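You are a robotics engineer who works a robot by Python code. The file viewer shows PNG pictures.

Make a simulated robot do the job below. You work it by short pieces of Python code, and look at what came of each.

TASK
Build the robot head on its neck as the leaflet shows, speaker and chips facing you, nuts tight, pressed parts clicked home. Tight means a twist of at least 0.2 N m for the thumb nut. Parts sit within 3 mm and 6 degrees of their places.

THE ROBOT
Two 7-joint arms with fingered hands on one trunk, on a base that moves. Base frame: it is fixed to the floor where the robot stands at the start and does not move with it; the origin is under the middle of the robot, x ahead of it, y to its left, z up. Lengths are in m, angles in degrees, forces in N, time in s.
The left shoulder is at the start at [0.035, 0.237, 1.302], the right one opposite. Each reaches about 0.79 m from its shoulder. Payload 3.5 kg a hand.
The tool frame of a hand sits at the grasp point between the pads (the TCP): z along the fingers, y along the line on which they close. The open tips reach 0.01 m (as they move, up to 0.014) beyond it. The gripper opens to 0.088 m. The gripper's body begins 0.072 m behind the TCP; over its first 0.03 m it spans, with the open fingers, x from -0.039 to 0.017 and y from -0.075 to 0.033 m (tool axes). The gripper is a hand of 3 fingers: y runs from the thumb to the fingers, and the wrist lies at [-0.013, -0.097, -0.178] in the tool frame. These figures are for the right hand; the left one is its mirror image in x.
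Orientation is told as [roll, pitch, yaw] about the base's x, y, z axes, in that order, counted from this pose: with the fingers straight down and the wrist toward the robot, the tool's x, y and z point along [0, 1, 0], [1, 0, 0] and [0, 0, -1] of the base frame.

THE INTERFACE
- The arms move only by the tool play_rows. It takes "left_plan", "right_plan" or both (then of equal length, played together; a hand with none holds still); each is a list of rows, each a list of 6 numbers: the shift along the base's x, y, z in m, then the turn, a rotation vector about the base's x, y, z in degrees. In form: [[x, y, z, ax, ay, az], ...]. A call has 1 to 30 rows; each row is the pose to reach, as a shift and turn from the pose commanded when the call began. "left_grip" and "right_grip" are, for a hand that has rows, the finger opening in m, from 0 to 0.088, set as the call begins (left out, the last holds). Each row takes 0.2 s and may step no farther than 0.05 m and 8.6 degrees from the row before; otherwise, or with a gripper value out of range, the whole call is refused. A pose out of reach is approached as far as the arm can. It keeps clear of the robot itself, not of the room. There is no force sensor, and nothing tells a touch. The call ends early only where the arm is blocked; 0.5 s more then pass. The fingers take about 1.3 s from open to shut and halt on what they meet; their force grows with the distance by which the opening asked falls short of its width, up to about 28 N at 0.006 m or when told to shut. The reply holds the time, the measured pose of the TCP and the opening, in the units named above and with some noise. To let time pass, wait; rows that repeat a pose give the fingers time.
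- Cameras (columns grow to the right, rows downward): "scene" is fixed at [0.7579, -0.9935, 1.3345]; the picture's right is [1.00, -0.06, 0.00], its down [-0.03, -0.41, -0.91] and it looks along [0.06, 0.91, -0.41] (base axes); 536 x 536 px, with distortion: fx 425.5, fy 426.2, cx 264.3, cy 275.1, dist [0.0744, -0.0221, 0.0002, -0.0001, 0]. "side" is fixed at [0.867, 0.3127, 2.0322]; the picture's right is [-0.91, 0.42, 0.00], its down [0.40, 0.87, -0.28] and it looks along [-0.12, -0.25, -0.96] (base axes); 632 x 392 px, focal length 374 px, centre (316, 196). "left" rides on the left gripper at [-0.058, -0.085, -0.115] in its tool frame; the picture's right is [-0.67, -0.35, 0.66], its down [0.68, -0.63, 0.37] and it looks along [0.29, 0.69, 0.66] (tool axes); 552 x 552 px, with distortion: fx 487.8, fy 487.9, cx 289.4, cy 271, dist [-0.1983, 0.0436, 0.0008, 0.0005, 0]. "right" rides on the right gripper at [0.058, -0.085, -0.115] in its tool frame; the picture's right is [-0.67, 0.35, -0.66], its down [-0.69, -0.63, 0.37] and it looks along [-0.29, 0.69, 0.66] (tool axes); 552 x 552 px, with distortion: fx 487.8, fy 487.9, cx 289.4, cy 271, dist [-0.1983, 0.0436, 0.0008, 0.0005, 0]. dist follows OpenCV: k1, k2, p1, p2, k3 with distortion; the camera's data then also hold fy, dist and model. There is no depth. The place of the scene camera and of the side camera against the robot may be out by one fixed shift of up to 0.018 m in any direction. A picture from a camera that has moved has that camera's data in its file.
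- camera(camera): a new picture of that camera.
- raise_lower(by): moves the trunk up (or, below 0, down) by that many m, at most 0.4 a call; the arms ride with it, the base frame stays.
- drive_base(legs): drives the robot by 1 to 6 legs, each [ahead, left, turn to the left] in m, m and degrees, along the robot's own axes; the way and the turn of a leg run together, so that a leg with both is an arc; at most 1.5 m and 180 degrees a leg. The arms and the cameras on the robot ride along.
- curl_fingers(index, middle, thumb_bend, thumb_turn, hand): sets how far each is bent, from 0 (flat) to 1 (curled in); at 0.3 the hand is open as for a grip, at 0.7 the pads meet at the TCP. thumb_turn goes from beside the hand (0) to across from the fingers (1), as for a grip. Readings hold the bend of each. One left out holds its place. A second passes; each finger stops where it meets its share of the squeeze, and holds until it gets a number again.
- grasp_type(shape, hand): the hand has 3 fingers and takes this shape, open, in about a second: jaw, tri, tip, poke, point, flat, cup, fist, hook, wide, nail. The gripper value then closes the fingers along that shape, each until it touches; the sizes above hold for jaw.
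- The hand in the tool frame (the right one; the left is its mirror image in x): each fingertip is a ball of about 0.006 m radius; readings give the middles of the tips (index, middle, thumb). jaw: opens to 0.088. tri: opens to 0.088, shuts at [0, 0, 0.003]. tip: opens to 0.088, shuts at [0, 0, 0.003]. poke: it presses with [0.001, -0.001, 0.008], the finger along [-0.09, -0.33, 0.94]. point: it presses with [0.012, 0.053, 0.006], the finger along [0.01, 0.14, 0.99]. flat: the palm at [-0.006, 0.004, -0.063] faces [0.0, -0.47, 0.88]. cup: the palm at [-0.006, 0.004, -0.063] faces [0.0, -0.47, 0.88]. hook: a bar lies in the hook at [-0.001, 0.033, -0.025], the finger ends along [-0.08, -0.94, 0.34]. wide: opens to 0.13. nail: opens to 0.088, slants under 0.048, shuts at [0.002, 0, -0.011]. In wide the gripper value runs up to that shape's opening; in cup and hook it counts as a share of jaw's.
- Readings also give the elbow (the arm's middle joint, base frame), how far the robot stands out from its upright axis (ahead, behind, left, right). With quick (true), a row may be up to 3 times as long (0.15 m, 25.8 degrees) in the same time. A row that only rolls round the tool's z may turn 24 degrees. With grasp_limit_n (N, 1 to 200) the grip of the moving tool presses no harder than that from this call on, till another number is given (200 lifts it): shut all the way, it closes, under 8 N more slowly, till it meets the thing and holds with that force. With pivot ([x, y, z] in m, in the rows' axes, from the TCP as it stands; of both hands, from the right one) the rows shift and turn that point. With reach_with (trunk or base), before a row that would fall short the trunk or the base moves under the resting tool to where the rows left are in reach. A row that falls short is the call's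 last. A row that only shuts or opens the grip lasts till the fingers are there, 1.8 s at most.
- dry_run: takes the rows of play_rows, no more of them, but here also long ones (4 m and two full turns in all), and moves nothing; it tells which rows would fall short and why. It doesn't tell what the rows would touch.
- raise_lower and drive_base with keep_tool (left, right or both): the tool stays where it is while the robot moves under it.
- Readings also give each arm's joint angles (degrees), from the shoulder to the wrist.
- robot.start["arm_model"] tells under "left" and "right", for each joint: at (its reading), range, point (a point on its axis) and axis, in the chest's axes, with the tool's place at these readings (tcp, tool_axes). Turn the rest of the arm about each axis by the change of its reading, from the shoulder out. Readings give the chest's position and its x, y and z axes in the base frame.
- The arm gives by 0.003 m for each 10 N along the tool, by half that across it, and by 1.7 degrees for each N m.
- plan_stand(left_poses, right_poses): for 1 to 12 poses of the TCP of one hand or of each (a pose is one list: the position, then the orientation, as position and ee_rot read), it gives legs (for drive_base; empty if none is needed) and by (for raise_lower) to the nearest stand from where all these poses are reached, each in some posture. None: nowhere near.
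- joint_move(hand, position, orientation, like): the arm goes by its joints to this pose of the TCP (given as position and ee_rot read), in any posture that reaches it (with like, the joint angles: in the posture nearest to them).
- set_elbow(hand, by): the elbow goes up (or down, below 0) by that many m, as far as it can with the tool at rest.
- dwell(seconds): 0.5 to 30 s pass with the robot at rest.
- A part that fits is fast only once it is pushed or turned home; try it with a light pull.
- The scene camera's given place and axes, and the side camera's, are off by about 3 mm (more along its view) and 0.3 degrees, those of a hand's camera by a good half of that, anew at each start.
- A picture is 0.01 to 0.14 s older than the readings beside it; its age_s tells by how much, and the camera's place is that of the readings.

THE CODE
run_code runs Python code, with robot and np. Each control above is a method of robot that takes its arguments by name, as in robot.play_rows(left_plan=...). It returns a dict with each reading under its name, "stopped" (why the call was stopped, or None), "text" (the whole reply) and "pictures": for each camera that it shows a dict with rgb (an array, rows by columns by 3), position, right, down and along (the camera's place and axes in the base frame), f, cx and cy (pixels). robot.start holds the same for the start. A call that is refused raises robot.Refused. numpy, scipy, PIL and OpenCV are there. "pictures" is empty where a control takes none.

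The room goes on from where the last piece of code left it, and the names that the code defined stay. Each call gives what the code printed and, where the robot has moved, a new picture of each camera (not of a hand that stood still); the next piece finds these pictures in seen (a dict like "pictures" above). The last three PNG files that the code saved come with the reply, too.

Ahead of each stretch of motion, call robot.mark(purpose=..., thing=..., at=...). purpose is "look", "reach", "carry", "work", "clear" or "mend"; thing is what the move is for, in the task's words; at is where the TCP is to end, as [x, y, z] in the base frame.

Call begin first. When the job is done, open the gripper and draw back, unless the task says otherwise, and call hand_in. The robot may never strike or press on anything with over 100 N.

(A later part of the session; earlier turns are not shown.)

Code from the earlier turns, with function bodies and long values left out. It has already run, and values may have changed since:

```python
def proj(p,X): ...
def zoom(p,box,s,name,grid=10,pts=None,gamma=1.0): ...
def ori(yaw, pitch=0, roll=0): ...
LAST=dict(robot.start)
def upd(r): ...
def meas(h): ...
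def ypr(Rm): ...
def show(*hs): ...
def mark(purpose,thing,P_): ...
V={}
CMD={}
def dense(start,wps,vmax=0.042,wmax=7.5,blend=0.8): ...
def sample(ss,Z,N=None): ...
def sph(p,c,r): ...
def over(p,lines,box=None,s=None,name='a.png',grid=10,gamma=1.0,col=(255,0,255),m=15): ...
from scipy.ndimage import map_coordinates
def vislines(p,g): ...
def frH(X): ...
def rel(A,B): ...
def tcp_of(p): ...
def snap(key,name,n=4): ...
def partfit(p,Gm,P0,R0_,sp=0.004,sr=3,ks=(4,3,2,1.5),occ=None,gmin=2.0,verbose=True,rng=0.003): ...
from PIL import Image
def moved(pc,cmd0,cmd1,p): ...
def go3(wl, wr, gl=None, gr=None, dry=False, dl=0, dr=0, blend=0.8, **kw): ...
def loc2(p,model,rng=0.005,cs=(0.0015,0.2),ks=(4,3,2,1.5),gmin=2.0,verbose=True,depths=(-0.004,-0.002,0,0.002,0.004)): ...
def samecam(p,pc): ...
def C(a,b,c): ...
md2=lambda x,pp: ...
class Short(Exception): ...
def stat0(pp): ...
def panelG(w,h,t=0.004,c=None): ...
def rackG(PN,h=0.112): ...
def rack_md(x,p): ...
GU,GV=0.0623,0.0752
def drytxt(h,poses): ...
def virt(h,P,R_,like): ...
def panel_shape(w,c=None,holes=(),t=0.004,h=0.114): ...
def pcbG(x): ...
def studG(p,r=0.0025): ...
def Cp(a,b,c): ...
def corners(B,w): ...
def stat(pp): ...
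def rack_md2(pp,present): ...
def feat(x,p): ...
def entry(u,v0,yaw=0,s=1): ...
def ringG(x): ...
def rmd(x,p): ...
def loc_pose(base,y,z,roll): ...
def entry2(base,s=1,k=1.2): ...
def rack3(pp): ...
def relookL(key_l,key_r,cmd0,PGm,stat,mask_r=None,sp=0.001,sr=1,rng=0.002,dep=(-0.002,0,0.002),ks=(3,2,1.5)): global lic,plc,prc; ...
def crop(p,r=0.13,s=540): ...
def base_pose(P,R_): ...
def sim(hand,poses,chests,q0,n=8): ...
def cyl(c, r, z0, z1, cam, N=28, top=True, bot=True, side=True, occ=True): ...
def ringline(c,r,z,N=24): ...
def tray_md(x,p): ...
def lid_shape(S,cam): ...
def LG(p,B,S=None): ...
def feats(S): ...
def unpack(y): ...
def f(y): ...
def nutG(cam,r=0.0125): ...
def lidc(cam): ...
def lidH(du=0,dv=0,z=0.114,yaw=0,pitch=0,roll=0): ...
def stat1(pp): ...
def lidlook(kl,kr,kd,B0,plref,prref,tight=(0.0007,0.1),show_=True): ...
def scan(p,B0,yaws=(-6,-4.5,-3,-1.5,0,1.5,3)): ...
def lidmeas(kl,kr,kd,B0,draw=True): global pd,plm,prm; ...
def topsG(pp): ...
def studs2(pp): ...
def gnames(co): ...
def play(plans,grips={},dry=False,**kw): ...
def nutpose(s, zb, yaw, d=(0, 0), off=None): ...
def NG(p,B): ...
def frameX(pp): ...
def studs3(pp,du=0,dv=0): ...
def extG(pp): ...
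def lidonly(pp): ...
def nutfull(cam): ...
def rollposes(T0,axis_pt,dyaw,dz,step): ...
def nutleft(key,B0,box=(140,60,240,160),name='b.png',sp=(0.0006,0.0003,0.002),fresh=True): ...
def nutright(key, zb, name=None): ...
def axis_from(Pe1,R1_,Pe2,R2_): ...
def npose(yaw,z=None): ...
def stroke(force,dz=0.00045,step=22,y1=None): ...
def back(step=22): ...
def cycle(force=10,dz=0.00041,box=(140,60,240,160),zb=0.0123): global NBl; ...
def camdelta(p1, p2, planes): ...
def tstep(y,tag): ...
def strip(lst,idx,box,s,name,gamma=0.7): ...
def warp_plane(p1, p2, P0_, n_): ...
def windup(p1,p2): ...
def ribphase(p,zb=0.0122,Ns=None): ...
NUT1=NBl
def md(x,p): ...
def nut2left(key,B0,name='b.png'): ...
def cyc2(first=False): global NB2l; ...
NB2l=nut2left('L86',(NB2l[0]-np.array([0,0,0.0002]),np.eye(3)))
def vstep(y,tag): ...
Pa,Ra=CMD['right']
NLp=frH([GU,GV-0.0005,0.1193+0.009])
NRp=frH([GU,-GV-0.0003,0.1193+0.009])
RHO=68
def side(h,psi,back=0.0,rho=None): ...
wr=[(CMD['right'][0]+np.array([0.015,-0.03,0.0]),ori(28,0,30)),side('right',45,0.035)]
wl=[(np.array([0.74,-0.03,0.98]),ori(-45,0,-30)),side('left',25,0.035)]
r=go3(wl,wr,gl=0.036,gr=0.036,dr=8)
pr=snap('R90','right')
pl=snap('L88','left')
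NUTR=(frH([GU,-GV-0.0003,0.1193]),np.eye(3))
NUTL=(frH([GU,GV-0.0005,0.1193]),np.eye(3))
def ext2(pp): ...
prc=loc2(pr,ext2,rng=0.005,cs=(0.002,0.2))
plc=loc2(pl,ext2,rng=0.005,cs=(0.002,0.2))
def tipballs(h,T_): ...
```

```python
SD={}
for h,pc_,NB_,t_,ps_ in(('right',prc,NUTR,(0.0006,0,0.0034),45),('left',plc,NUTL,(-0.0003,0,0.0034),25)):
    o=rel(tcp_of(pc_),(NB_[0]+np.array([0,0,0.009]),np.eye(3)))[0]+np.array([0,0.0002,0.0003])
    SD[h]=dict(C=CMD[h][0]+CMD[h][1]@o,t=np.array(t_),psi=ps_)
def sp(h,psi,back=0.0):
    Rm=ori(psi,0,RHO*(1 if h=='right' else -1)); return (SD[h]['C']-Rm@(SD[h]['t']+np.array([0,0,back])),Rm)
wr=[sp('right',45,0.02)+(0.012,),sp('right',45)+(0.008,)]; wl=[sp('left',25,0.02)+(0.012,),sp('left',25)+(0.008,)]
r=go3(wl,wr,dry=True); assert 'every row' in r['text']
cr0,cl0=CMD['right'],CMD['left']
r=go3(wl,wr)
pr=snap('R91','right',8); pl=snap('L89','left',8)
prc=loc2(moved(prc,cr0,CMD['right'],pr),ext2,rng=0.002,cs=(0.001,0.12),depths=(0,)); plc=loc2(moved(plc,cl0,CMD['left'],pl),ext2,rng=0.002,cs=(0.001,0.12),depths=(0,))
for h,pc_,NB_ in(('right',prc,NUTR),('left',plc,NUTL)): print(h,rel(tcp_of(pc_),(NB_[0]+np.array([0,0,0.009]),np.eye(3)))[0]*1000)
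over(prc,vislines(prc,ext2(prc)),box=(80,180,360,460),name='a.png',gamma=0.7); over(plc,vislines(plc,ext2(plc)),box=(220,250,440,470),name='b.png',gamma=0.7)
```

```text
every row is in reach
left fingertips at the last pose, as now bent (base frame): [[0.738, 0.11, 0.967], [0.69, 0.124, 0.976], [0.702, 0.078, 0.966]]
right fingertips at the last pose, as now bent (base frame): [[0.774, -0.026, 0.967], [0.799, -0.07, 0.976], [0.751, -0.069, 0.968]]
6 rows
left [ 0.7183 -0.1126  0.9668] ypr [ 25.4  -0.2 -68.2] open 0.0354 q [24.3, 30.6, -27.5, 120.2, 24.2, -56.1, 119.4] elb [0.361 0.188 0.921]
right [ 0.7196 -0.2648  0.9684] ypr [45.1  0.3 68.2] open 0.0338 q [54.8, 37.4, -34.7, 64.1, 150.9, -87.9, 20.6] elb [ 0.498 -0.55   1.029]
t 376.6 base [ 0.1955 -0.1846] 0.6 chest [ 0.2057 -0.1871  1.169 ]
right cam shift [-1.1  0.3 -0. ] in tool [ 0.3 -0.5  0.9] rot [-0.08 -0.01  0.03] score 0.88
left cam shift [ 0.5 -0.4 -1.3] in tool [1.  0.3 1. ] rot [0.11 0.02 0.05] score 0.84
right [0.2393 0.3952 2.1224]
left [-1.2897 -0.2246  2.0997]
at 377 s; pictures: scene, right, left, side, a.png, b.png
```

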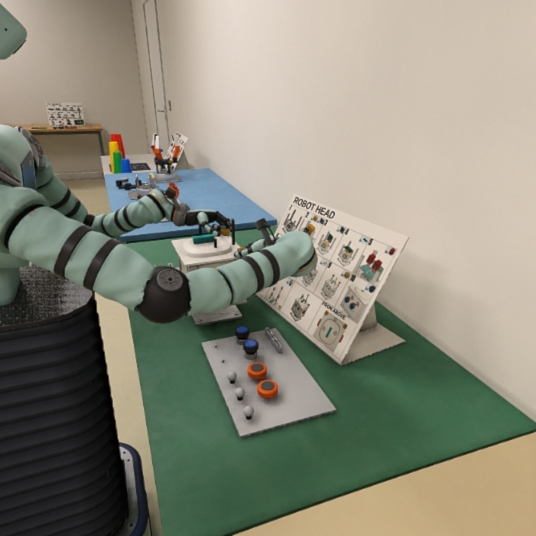

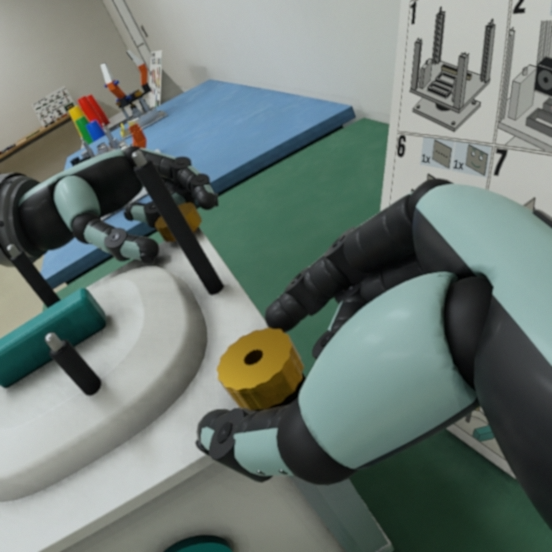

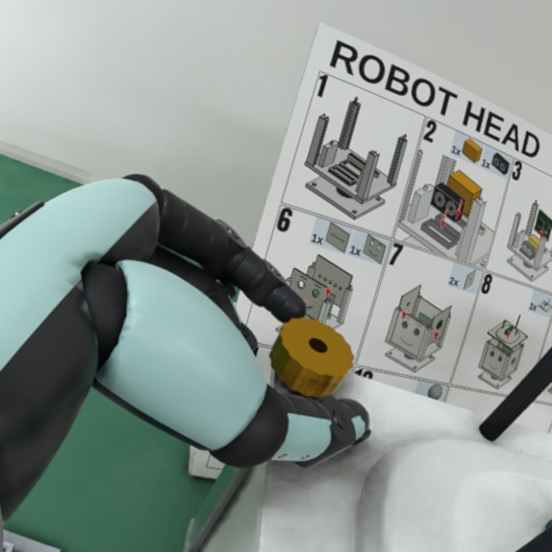

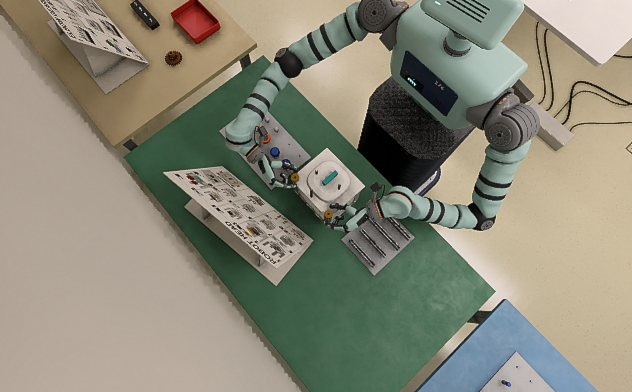

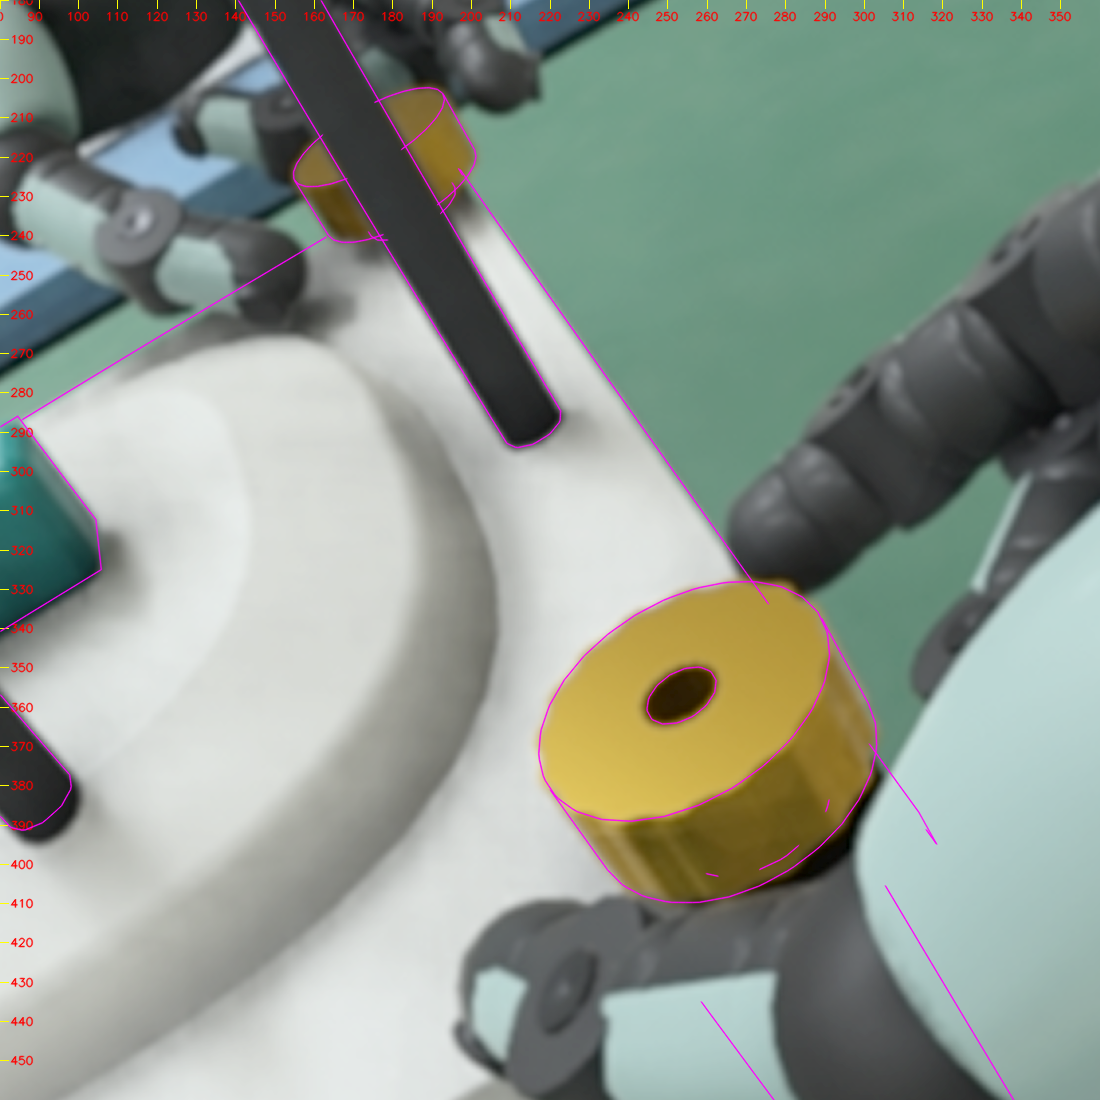

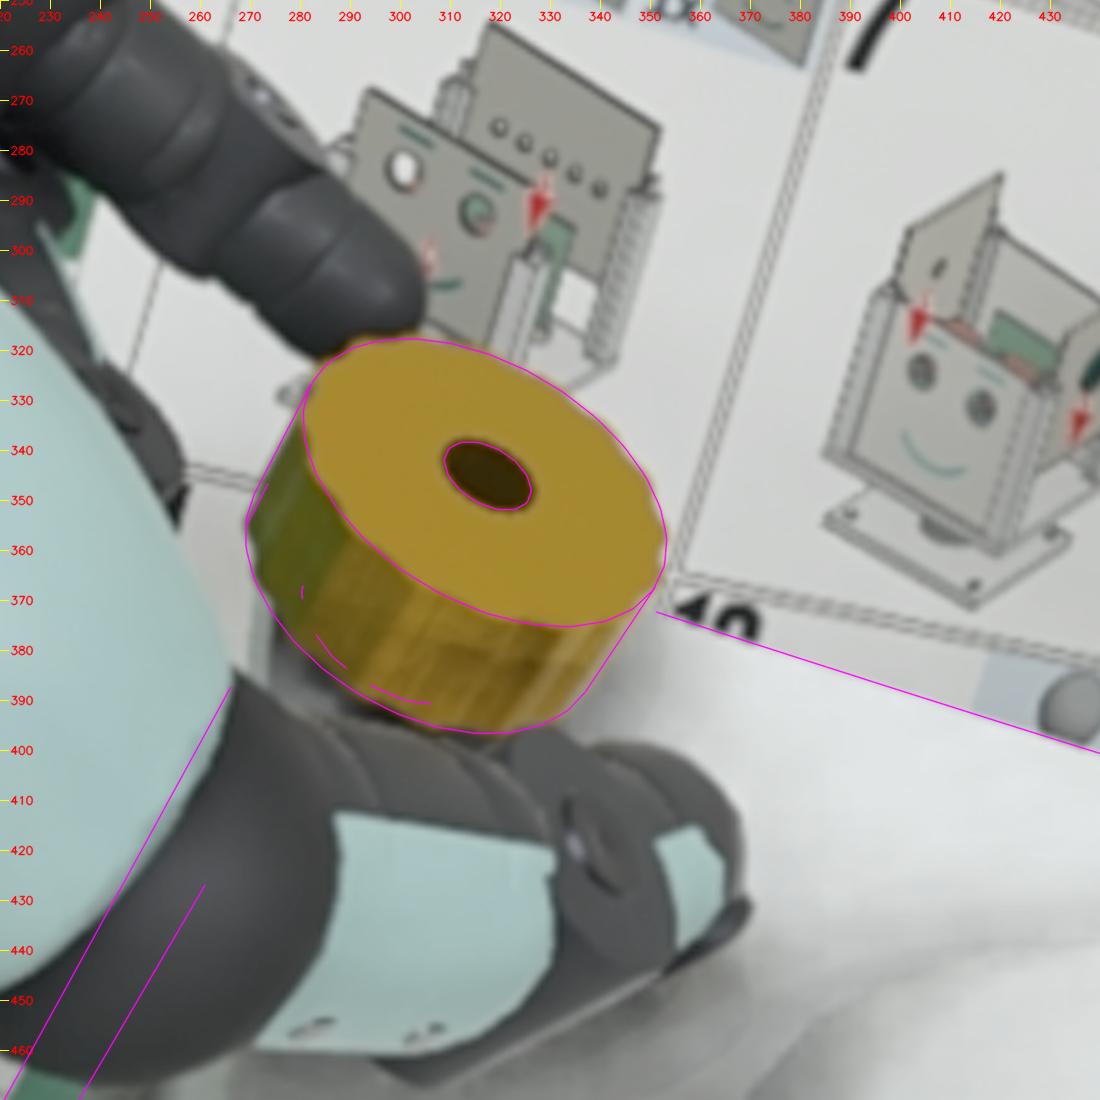

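```python
def ribs2(p,NB_):
    B=partfit(p,lambda c:cyl((0,0),0.0125,0.004,0.014,c)+ringline((0,0),0.003,0.014,14),*NB_,sp=0.002,sr=0.01,rng=0.004,verbose=False)
    th=np.radians(np.arange(0,360,1.5)); rr=np.linspace(0.0108,0.0142,35)
    X=B[0]+np.array([0,0,0.014])+np.stack([np.cos(th)[:,None]*rr,np.sin(th)[:,None]*rr,0*th[:,None]*rr],-1).reshape(-1,3)
    q=proj(p,X)-0.5; im=p['rgb'].astype(float)
    v=np.stack([map_coordinates(im[...,c],[q[:,1],q[:,0]],order=3) for c in range(3)],-1).reshape(len(th),len(rr),3)
    a=v[:,:3].mean(1); b=v[:,-3:].mean(1); d=a-b; w=np.linalg.norm(d,axis=1)
    f_=np.clip(((v-b[:,None])*d[:,None]).sum(2)/(w**2+1e-6)[:,None],0,1); r_=10.8+3.4*f_.mean(1)
    top=np.median(a,0); w=np.minimum(w,50)*(np.linalg.norm(a-top,axis=1)<35)
    A=np.c_[np.ones_like(th),np.cos(th),np.sin(th),np.cos(2*th),np.sin(2*th),np.cos(3*th),np.sin(3*th),np.cos(16*th),np.sin(16*th)]
    ww=w.copy()
    for it in range(4):
        co=np.linalg.lstsq(A*ww[:,None],r_*ww,rcond=None)[0]; e=r_-A@co; ww=w/np.sqrt(1+(e/0.2)**2)
    return round(np.degrees(np.arctan2(co[-1],co[-2]))/16%22.5,1),round(float(np.hypot(co[-1],co[-2])),2),(rel(tcp_of(p),(B[0]+np.array([0,0,0.009]),np.eye(3)))[0]*1000).round(1).tolist()
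prc['cmd']=CMD['right']; plc['cmd']=CMD['left']
print('right',ribs2(prc,NUTR),'left',ribs2(plc,NUTL))
SD['left']['C']=SD['left']['C']+CMD['left'][1]@np.array([-0.0011,0,-0.0012]); SD['left']['t']=np.array([-0.0003,0,0.0022])
SD['right']['C']=SD['right']['C']+CMD['right'][1]@np.array([-0.0003,0.0003,-0.0012]); SD['right']['t']=np.array([0.0006,0,0.0022])
mark('work','both thumb nuts',NRp)
play({'left':[sp('left',25)],'right':[sp('right',45)]})
play({'left':[CMD['left']]*2,'right':[CMD['right']]*2},{'left':0.0,'right':0.0},grasp_limit_n=20)
SS=[]
def sstep(pl_,pr_,tag):
    a,b=SD['left']['psi'],SD['right']['psi']; n=int(np.ceil(max(abs(pl_-a),abs(pr_-b))/6))
    if n: play({'left':[sp('left',a+(pl_-a)*(k+1)/n) for k in range(n)],'right':[sp('right',b+(pr_-b)*(k+1)/n) for k in range(n)]})
    SD['left']['psi']=pl_; SD['right']['psi']=pr_
    l=snap('Ls'+tag,'left',8); r_=snap('Rs'+tag,'right',8); lm=moved(plc,plc['cmd'],CMD['left'],l); rm=moved(prc,prc['cmd'],CMD['right'],r_); SS.append((0,lm,rm))
    for h,p_,NB_,ps_ in(('left',lm,NUTL,pl_),('right',rm,NUTR,pr_)):
        print(h,ps_,ypr(meas(h)[1]).round(1),'open',LAST[h+'_opening'],(np.array(LAST[h+'_fingertips'])[[0,2]]*1000).round(1).tolist(),ribs2(p_,NB_))
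sstep(25,45,'0'); sstep(15,35,'1'); sstep(5,25,'2'); sstep(-5,15,'3')
strip(SS,1,(240,280,400,440),3.4,'a.png'); strip(SS,2,(170,280,330,440),3.4,'b.png')
```

```text
right (np.float64(0.8), 0.22, [-0.1, 1.0, 3.1]) left (np.float64(1.9), 0.21, [-0.8, 0.6, 3.0])
left 25 [ 25.2  -0.5 -68.7] open 0.0176 [[-3.9, 10.2, 2.3], [3.0, -11.6, 1.6]] (np.float64(6.6), 0.09, [3.8, 2.4, 1.3])
right 45 [45.2  0.2 68.2] open 0.0149 [[0.0, 14.3, 4.0], [-0.9, -15.1, 1.7]] (np.float64(0.4), 0.2, [-0.6, 1.3, 1.6])
left 15 [ 15.4  -0.9 -68.8] open 0.0165 [[-1.9, 9.5, 0.9], [-4.1, -5.7, 0.1]] (np.float64(12.1), 0.17, [2.6, 0.2, 0.4])
right 35 [35.3  0.2 68.2] open 0.0143 [[0.2, 15.8, 4.1], [-0.5, -15.4, 2.2]] (np.float64(0.7), 0.16, [-0.5, 1.4, 0.2])
left 5 [  5.5  -1.  -68.5] open 0.0154 [[-1.4, 7.5, 0.6], [-4.3, -6.8, 0.4]] (np.float64(7.7), 0.85, [2.6, 0.1, 1.0])
right 25 [25.3  0.3 68.5] open 0.0144 [[0.2, 15.8, 4.1], [-0.5, -15.4, 2.2]] (np.float64(0.7), 0.19, [-0.1, 1.8, 3.0])
Traceback (most recent call last):
  File "code217", line 29, in sstep
    print(h,ps_,ypr(meas(h)[1]).round(1),'open',LAST[h+'_opening'],(np.array(LAST[h+'_fingertips'])[[0,2]]*1000).round(1).tolist(),ribs2(p_,NB_))
                                                                                                                                   ~~~~~^^^^^^^^
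  File "code217", line 2, in ribs2
    B=partfit(p,lambda c:cyl((0,0),0.0125,0.004,0.014,c)+ringline((0,0),0.003,0.014,14),*NB_,sp=0.002,sr=0.01,rng=0.004,verbose=False)
  File "code50", line 9, in partfit
    x,_=gfit([p],md,np.zeros(6),sg,ks=ks,gmin=gmin,verbose=verbose)
        ~~~~^^^^^^^^^^^^^^^^^^^^^^^^^^^^^^^^^^^^^^^^^^^^^^^^^^^^^^^
  File "code23", line 89, in gfit
    J=np.concatenate(rowsJ); r=np.concatenate(r0); dy=np.zeros(len(y))
ValueError: need at least one array to concatenate
at 382 s; pictures: scene, right, left, side
```

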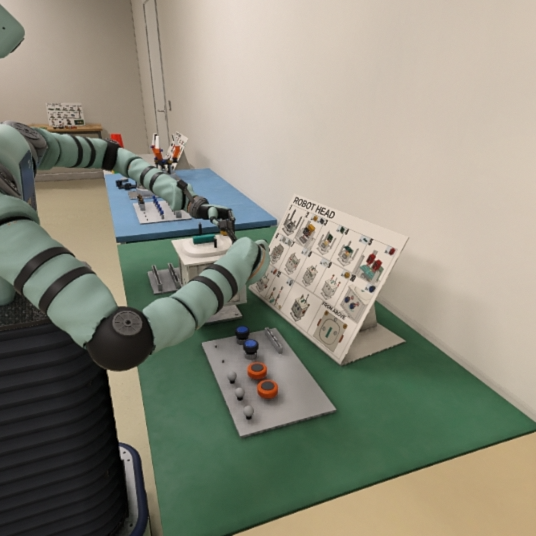

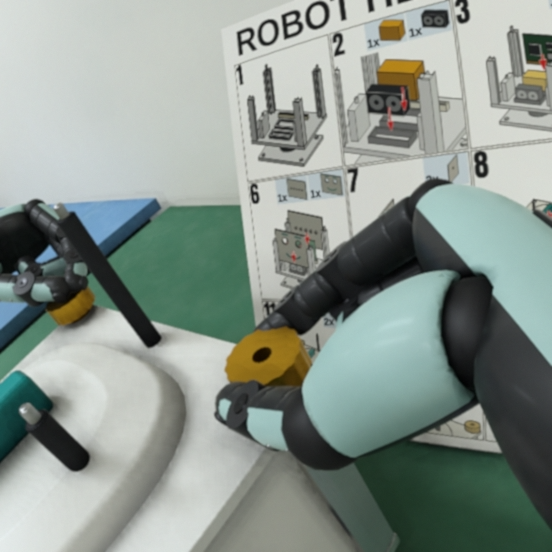

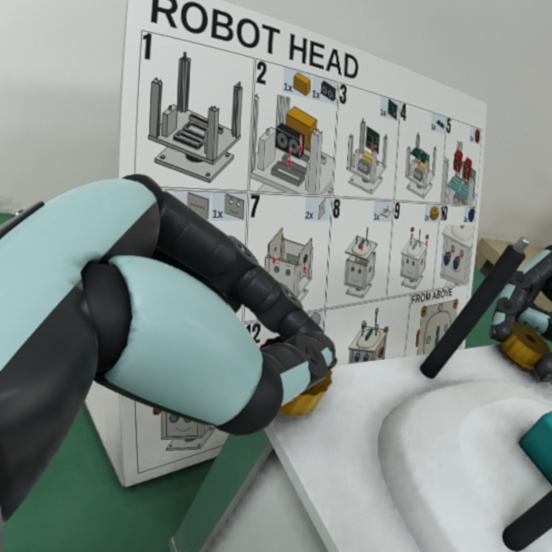

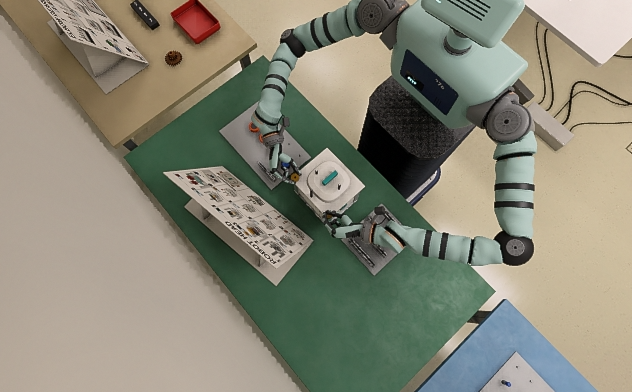

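```python
show(); print(LAST['left_fingertips'],LAST['right_fingertips'],LAST['left_bend'],LAST['right_bend'])
print(ribs2(SS[-1][2],NUTR))
strip(SS,1,(240,280,400,440),3.4,'a.png'); strip(SS,2,(170,280,330,440),3.4,'b.png')
ims=[]
for t in SS:
    p=t[2]; c=proj(p,NUTL[0][None]+np.array([0,0,0.009]))[0].astype(int); ims.append(zoom(p,(c[0]-45,c[1]-45,c[0]+45,c[1]+45),6,None,gamma=0.7))
Image.fromarray(np.concatenate([np.concatenate(ims[:2],1),np.concatenate(ims[2:],1)],0)).save('c.png')
```

```text
left [ 0.7176 -0.1171  0.9738] ypr [ -5.1  -0.8 -68.7] open 0.0126 q [64.4, 63.0, -75.4, 104.4, 73.3, 1.7, 78.1] elb [0.459 0.269 1.122]
right [ 0.7171 -0.2631  0.9675] ypr [15.1  0.2 68.2] open 0.014 q [38.5, 46.6, -31.9, 96.0, 114.7, -43.5, 37.9] elb [ 0.427 -0.606  1.006]
t 381.6 base [ 0.1955 -0.1847] 0.6 chest [ 0.2029 -0.187   1.1706]
[[-0.0017, 0.0072, 0.001], [0.0068, -0.0024, -0.049], [-0.0022, -0.0004, -0.0023]] [[0.0001, 0.0148, 0.0035], [-0.0066, -0.0018, -0.0495], [0.0001, -0.0145, 0.0023]] [0.71, 1.0, 0.67, 1.0] [0.61, 1.0, 0.62, 1.0]
(np.float64(1.6), 0.15, [-1.0, 2.0, 0.5])
at 382 s; pictures: a.png, b.png, c.png
```

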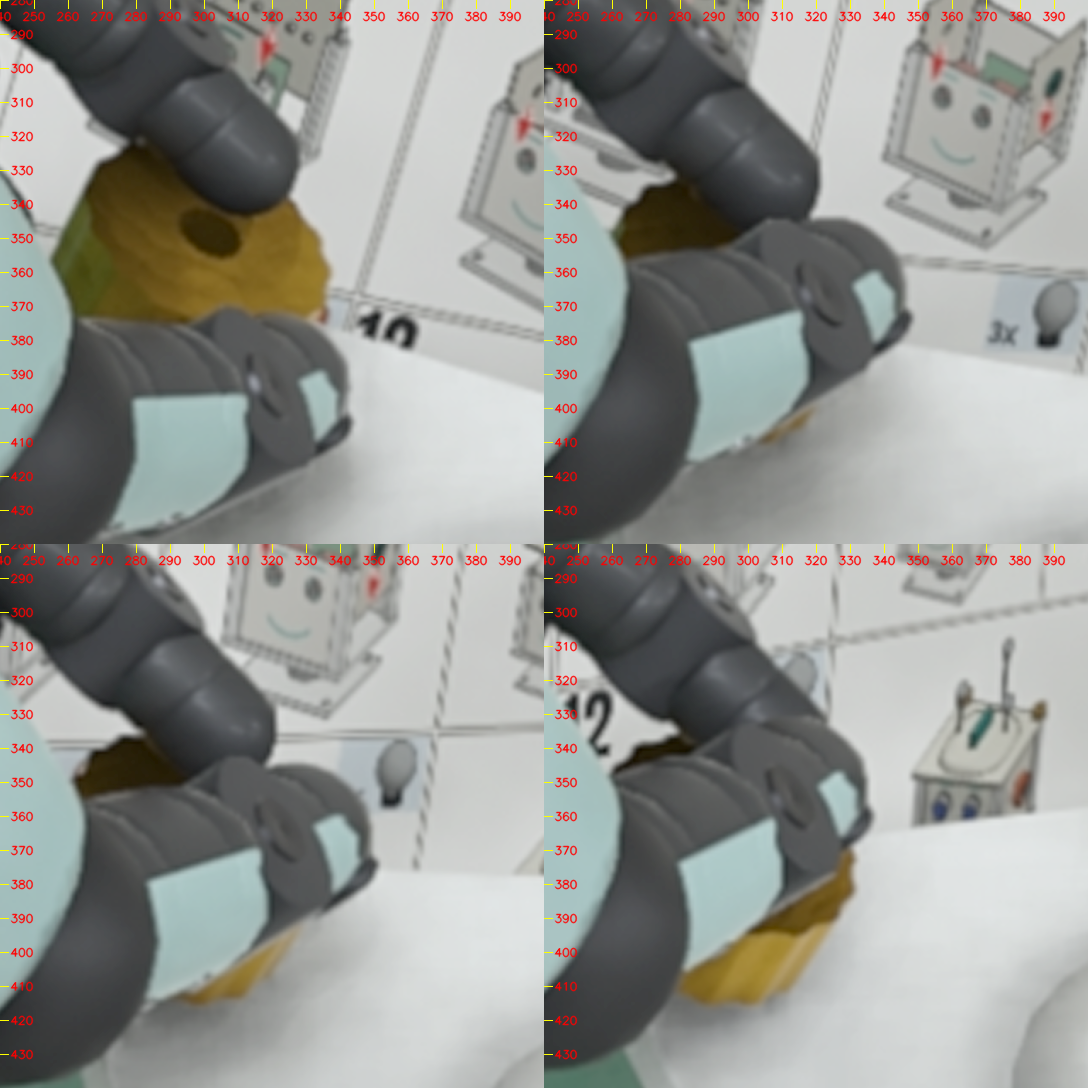

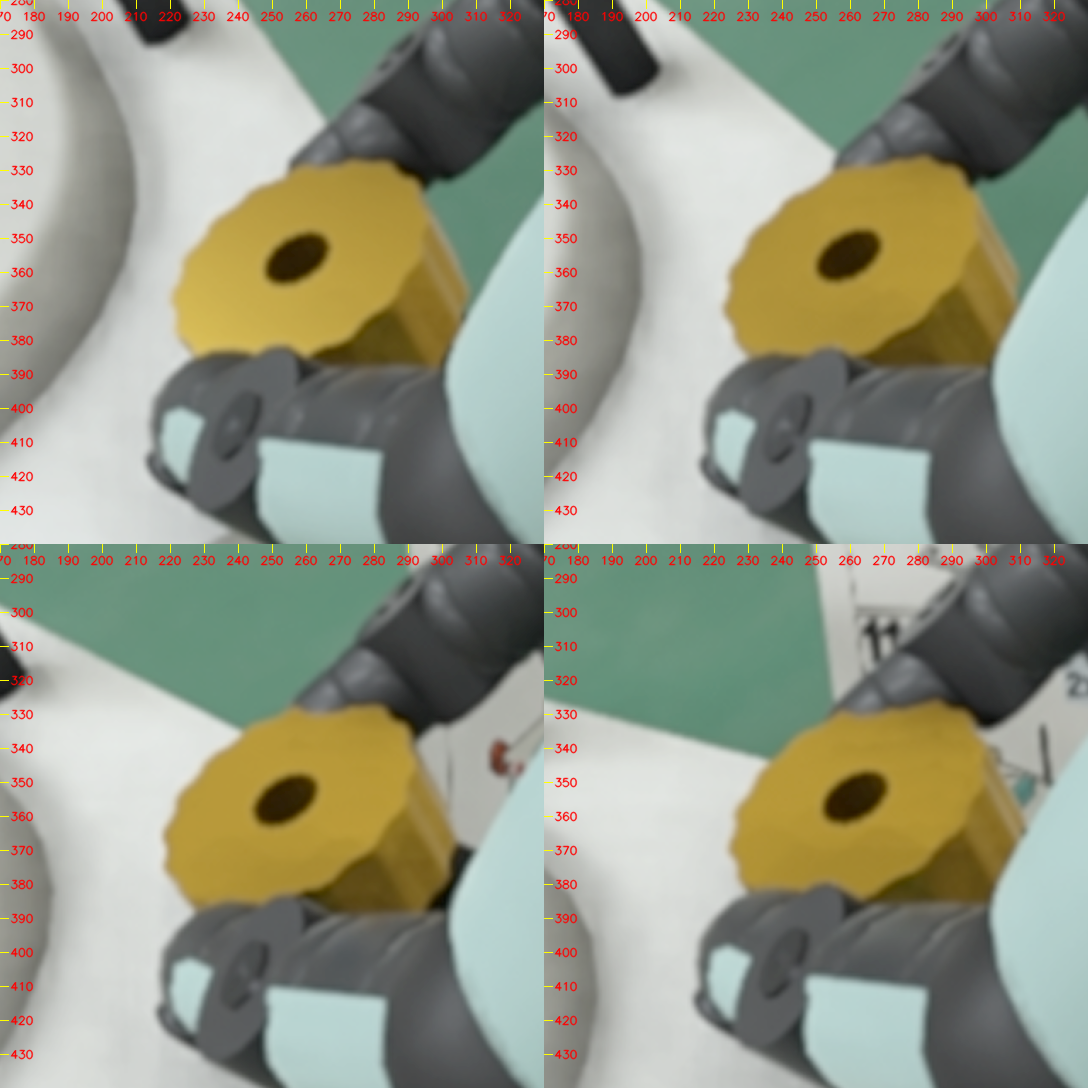

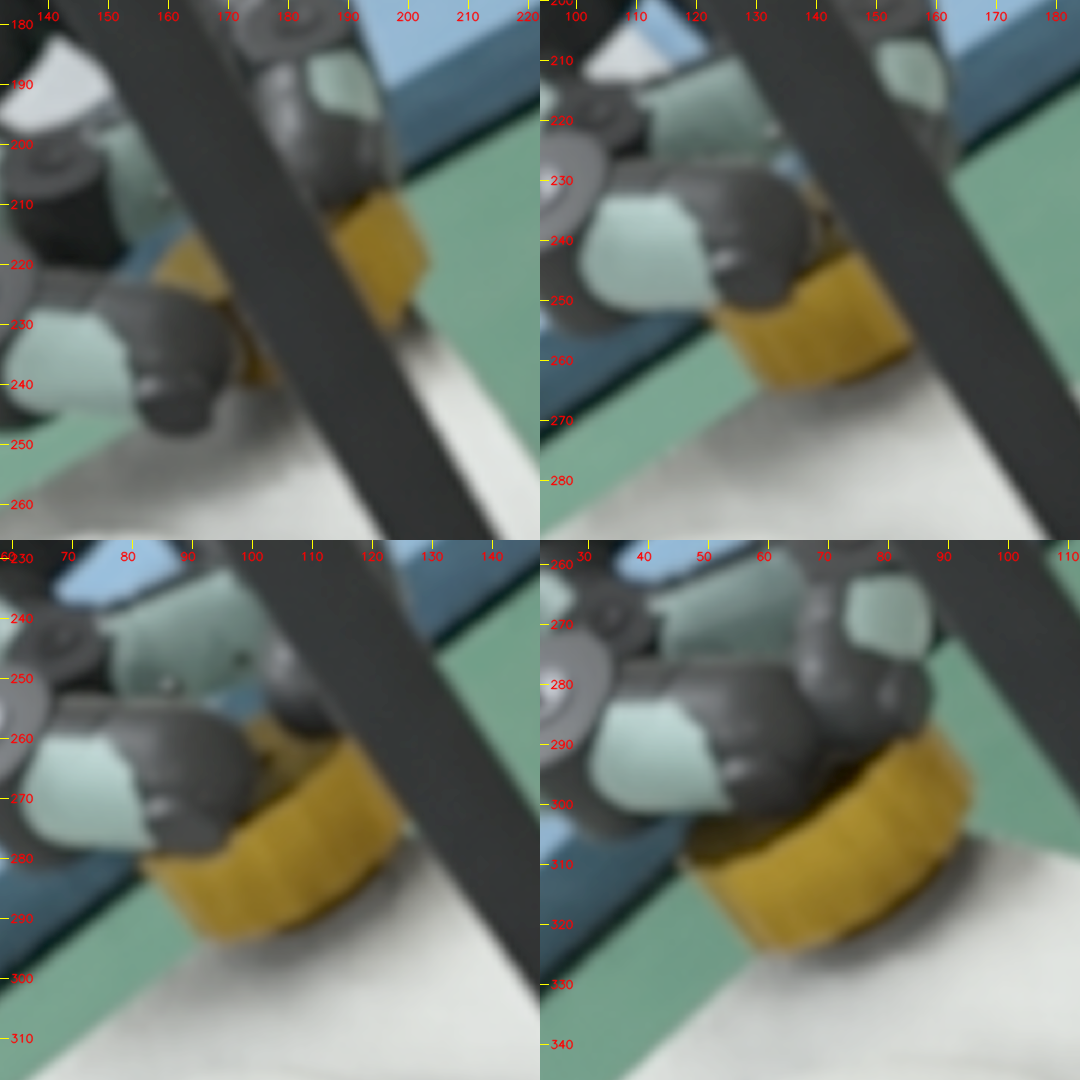

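```python
import inspect
from PIL import Image
a=snap('L90','left',6); b=snap('R92','right',6); s=snap('S92','scene',4); d=snap('D92','side',4)
Image.fromarray(np.hstack([a['rgb'],b['rgb']]).astype(np.uint8)).save('hands.png')
Image.fromarray(s['rgb'].astype(np.uint8)).resize((1072,1072),Image.LANCZOS).save('scene.png')
Image.fromarray(d['rgb'].astype(np.uint8)).resize((1264,784),Image.LANCZOS).save('side.png')
print({k:v for k,v in LAST.items() if k not in('pictures','text')})
```

```text
{'stopped': None, 'time': 381.6, 'left_position': [0.7213, 0.0915, 0.9738], 'left_ee_rot': [-68.7, -0.8, 11.4], 'left_opening': 0.0126, 'left_shape': 'tip', 'left_bend': [0.71, 1.0, 0.67, 1.0], 'left_fingertips': [[-0.0017, 0.0072, 0.001], [0.0068, -0.0024, -0.049], [-0.0022, -0.0004, -0.0023]], 'left_joint angles': [64.4, 63.0, -75.4, 104.4, 73.3, 1.7, 78.1], 'left_elbow': [0.3637, 0.3879, 1.1219], 'right_position': [0.7623, -0.0486, 0.9675], 'right_ee_rot': [68.2, 0.2, 31.6], 'right_opening': 0.014, 'right_shape': 'tip', 'right_bend': [0.61, 1.0, 0.62, 1.0], 'right_fingertips': [[0.0001, 0.0148, 0.0035], [-0.0066, -0.0018, -0.0495], [0.0001, -0.0145, 0.0023]], 'right_joint angles': [38.5, 46.6, -31.9, 96.0, 114.7, -43.5, 37.9], 'right_elbow': [0.5813, -0.4594, 1.0056], 'trunk travel left (down, up)': [-0.246, 0.209], 'robot x, y, heading': [0.2399, -0.1216, 17.1], 'stands out': [0.573, 0.25, 0.52, 0.505], 'chest position': [0.2477, -0.1217, 1.1706], 'chest axes': [[0.9485, 0.2942, -0.1173], [-0.2961, 0.9552, 0.0012], [0.1123, 0.0336, 0.9931]], 'arm_model': {'left': {'at': [64.53, 63.8, -47.52, 123.93, 92.1, -108.24, 103.28], 'range': [[-66.0, 170.0], [-23.0, 147.0], [-147.0, 147.0], [2.0, 144.0], [-164.0, 164.0], [-164.0, 164.0], [-172.0, 172.0]], 'point': [[0.0374, 0.1722, 0.0013],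 [0.0554, 0.2362, 0.0122], [0.1114, 0.3068, 0.0062], [0.2645, 0.4544, -0.0015], [0.3189, 0.3783, 0.02], [0.3764, 0.1974, 0.0616], [0.4106, 0.1974, 0.0185]], 'axis': [[0.0006, -0.9552, -0.2961], [0.4283, -0.2673, 0.8632], [-0.6203, -0.7816, 0.0658], [0.1278, -0.1835, -0.9747], [-0.2958, 0.9309, -0.2141], [-0.9712, 0.1982, -0.1322], [-0.6218, -0.0008, 0.7832]], 'slides': [False, False, False, False, False, False, False], 'tcp': [0.4778, 0.1848, -0.1137], 'tool_axes': [[-0.0007, 1.0, 0.0005], [0.9997, 0.0007, 0.0252], [0.0252, 0.0005, -0.9997]]}, 'right': {'at': [25.27, -4.63, 7.17, 131.77, 62.88, -158.89, 65.09], 'range': [[-66.0, 170.0], [-23.0, 147.0], [-147.0, 147.0], [2.0, 144.0], [-164.0, 164.0], [-164.0, 164.0], [-172.0, 172.0]], 'point': [[0.0374, -0.1738, 0.001], [0.0459, -0.2406, 0.0028], [0.0819, -0.2309, -0.0795], [0.1922, -0.2082, -0.2599], [0.2567, -0.2123, -0.189], [0.338, -0.226, -0.013], [0.3722, -0.2259, -0.056]], 'axis': [[-0.0006, -0.9555, 0.2949], [-0.9035, -0.1259, -0.4096], [0.3981, 0.1075, -0.911], [0.0447, -0.9942, -0.0978], [0.4183, -0.0703, 0.9056], [0.9261, -0.3648, 0.0962], [0.6217, 0.0005, -0.7833]], 'slides': [False, False, False, False, False, False, False], 'tcp': [0.4393, -0.2132, -0.1883], 'tool_axes': [[0.0, 1.0, 0.0006], [0.9997, 0.0, 0.0251], [0.0251, 0.0006, -0.9997]]}}, 'cut short': 'leg 1', "right joints allow a turn about the tool's z of": [120.0, -90.0], "left joints allow a turn about the tool's z of": [360.0, -120.0], 'right hand out of reach, approached as far as the arm can': 'row 3 (row 3: the arm is stretched; short by 0.013 m and 0.0 degrees)'}
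at 382 s; pictures: hands.png, scene.png, side.png
```

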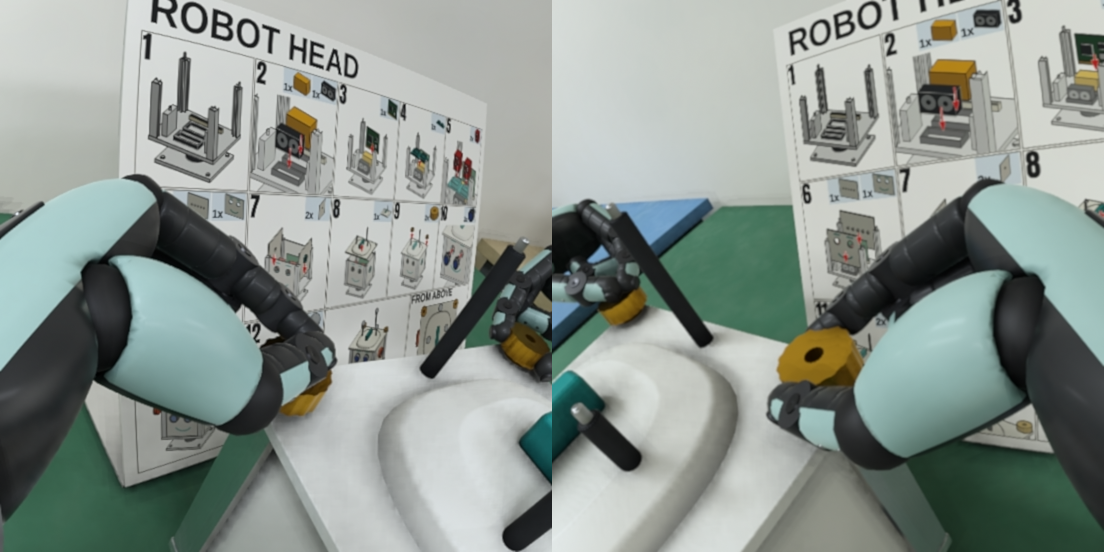

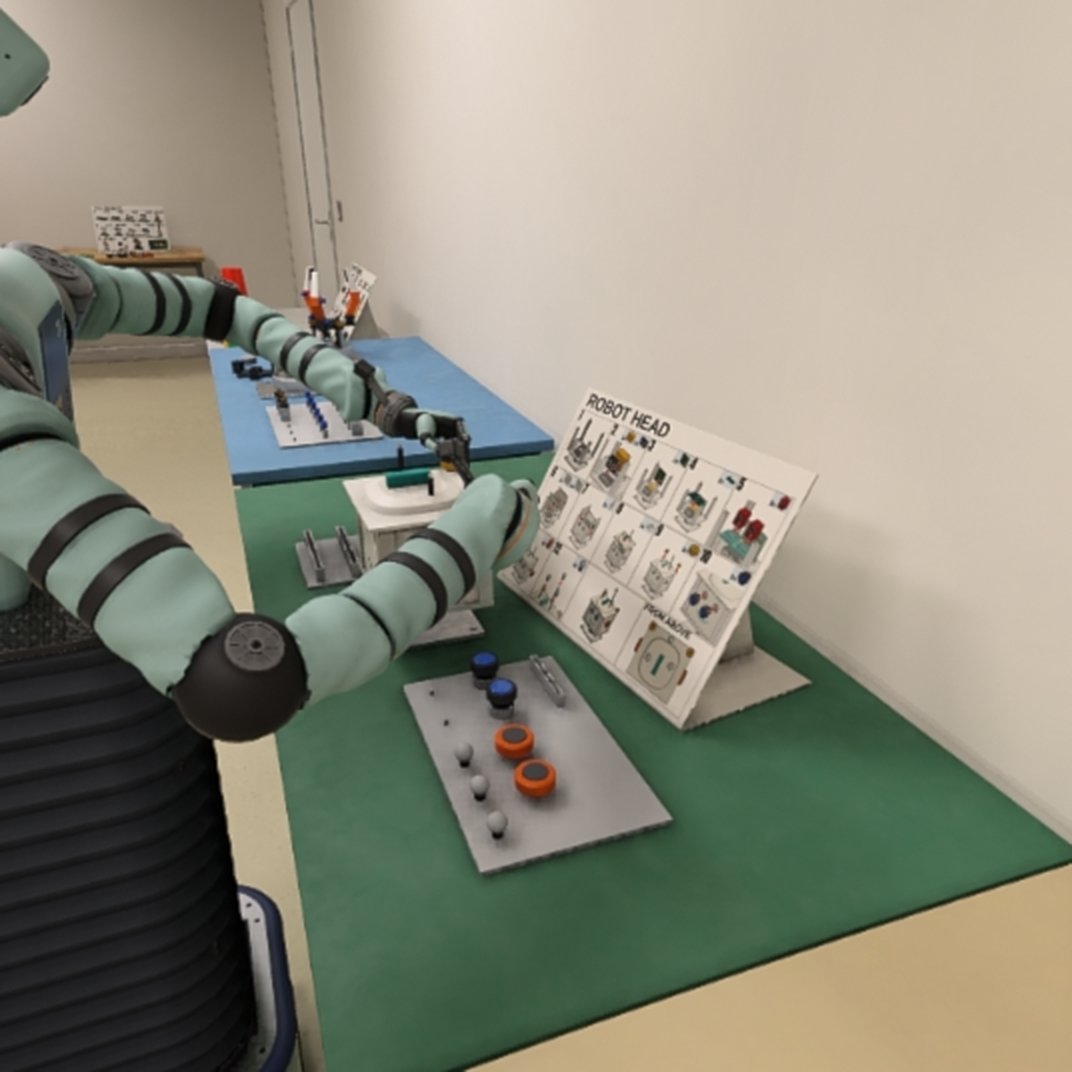

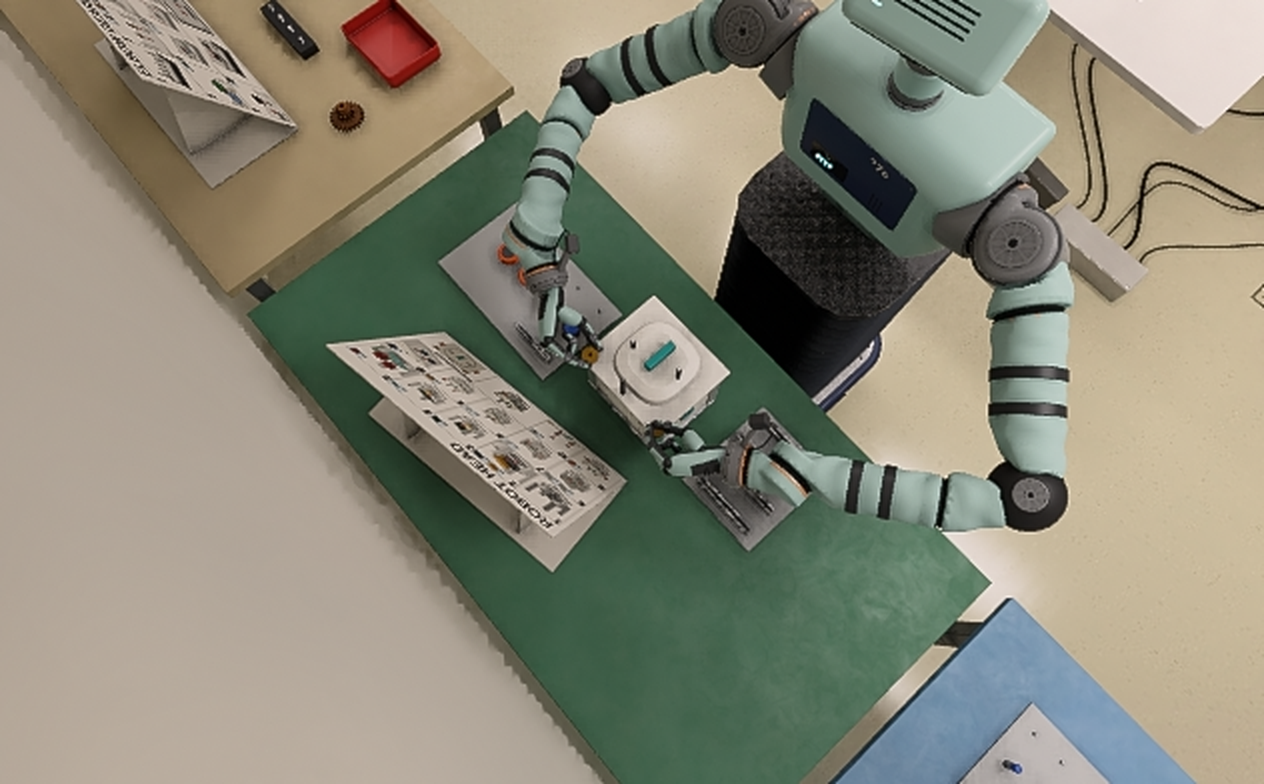

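```python
rm=moved(prc,prc['cmd'],CMD['right'],V['R92']); rc=loc2(rm,ext2,0.004)
lm=moved(plc,plc['cmd'],CMD['left'],V['L90']); lc=loc2(lm,ext2,0.009)
for h,c,NB_ in(('right',rc,NUTR),('left',lc,NUTL)):
    T_=tcp_of(c); tips=np.array(LAST[h+'_fingertips'])@T_[1].T+T_[0]
    print(h,'tcp',T_[0],ypr(T_[1]).round(1),'cmd',CMD[h][0],'nut',NB_[0])
    d=(tips-NB_[0])*1000; print(' tips rel nut',d.round(1).tolist(),'r',np.hypot(d[:,0],d[:,1]).round(1))
    print(' knurl in tool',(rel(T_,(NB_[0]+[0,0,0.009],np.eye(3)))[0]*1000).round(1))
T_=tcp_of(rc); tips=np.array(LAST['right_fingertips'])@T_[1].T+T_[0]
over(rc,vislines(rc,ext2(rc))+[sph(rc,t,0.006) for t in tips[[0,2]]],box=(170,260,370,480),name='a.png',gamma=0.6)
zoom(V['L90'],(460,270,552,400),8,'b.png',gamma=0.6)
zoom(V['R92'],(0,200,140,340),7,'c.png',gamma=0.6)
```

```text
right cam shift [-0.2  0.2  0. ] in tool [ 0.1 -0.2  0.2] rot [ 0.11 -0.22 -0.17] score 0.87
left cam shift [ 1.6 -2.6  6.3] in tool [-6.7  1.9 -0. ] rot [0.   0.86 0.  ] score 0.84
right tcp [ 0.7167 -0.2648  0.9665] [15.2  0.4 67.9] cmd [ 0.7208 -0.2628  0.9664] nut [ 0.7184 -0.2648  0.9568]
 tips rel nut [[11.7, 7.0, 8.4], [9.4, -47.1, 22.2], [-16.2, -1.7, 9.0]] r [13.7 48.1 16.3]
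 knurl in tool [-0.8  1.6 -0.1]
left tcp [ 0.7181 -0.1159  0.9736] [ -5.   -0.5 -68.9] cmd [ 0.7197 -0.111   0.9661] nut [ 0.7176 -0.1146  0.9568]
 tips rel nut [[7.5, -3.5, 18.1], [2.2, 46.9, 28.1], [0.2, 0.1, 19.6]] r [ 8.3 46.9  0.2]
 knurl in tool [ 7.7 -0.7  1.6]
at 382 s; pictures: a.png, b.png, c.png
```

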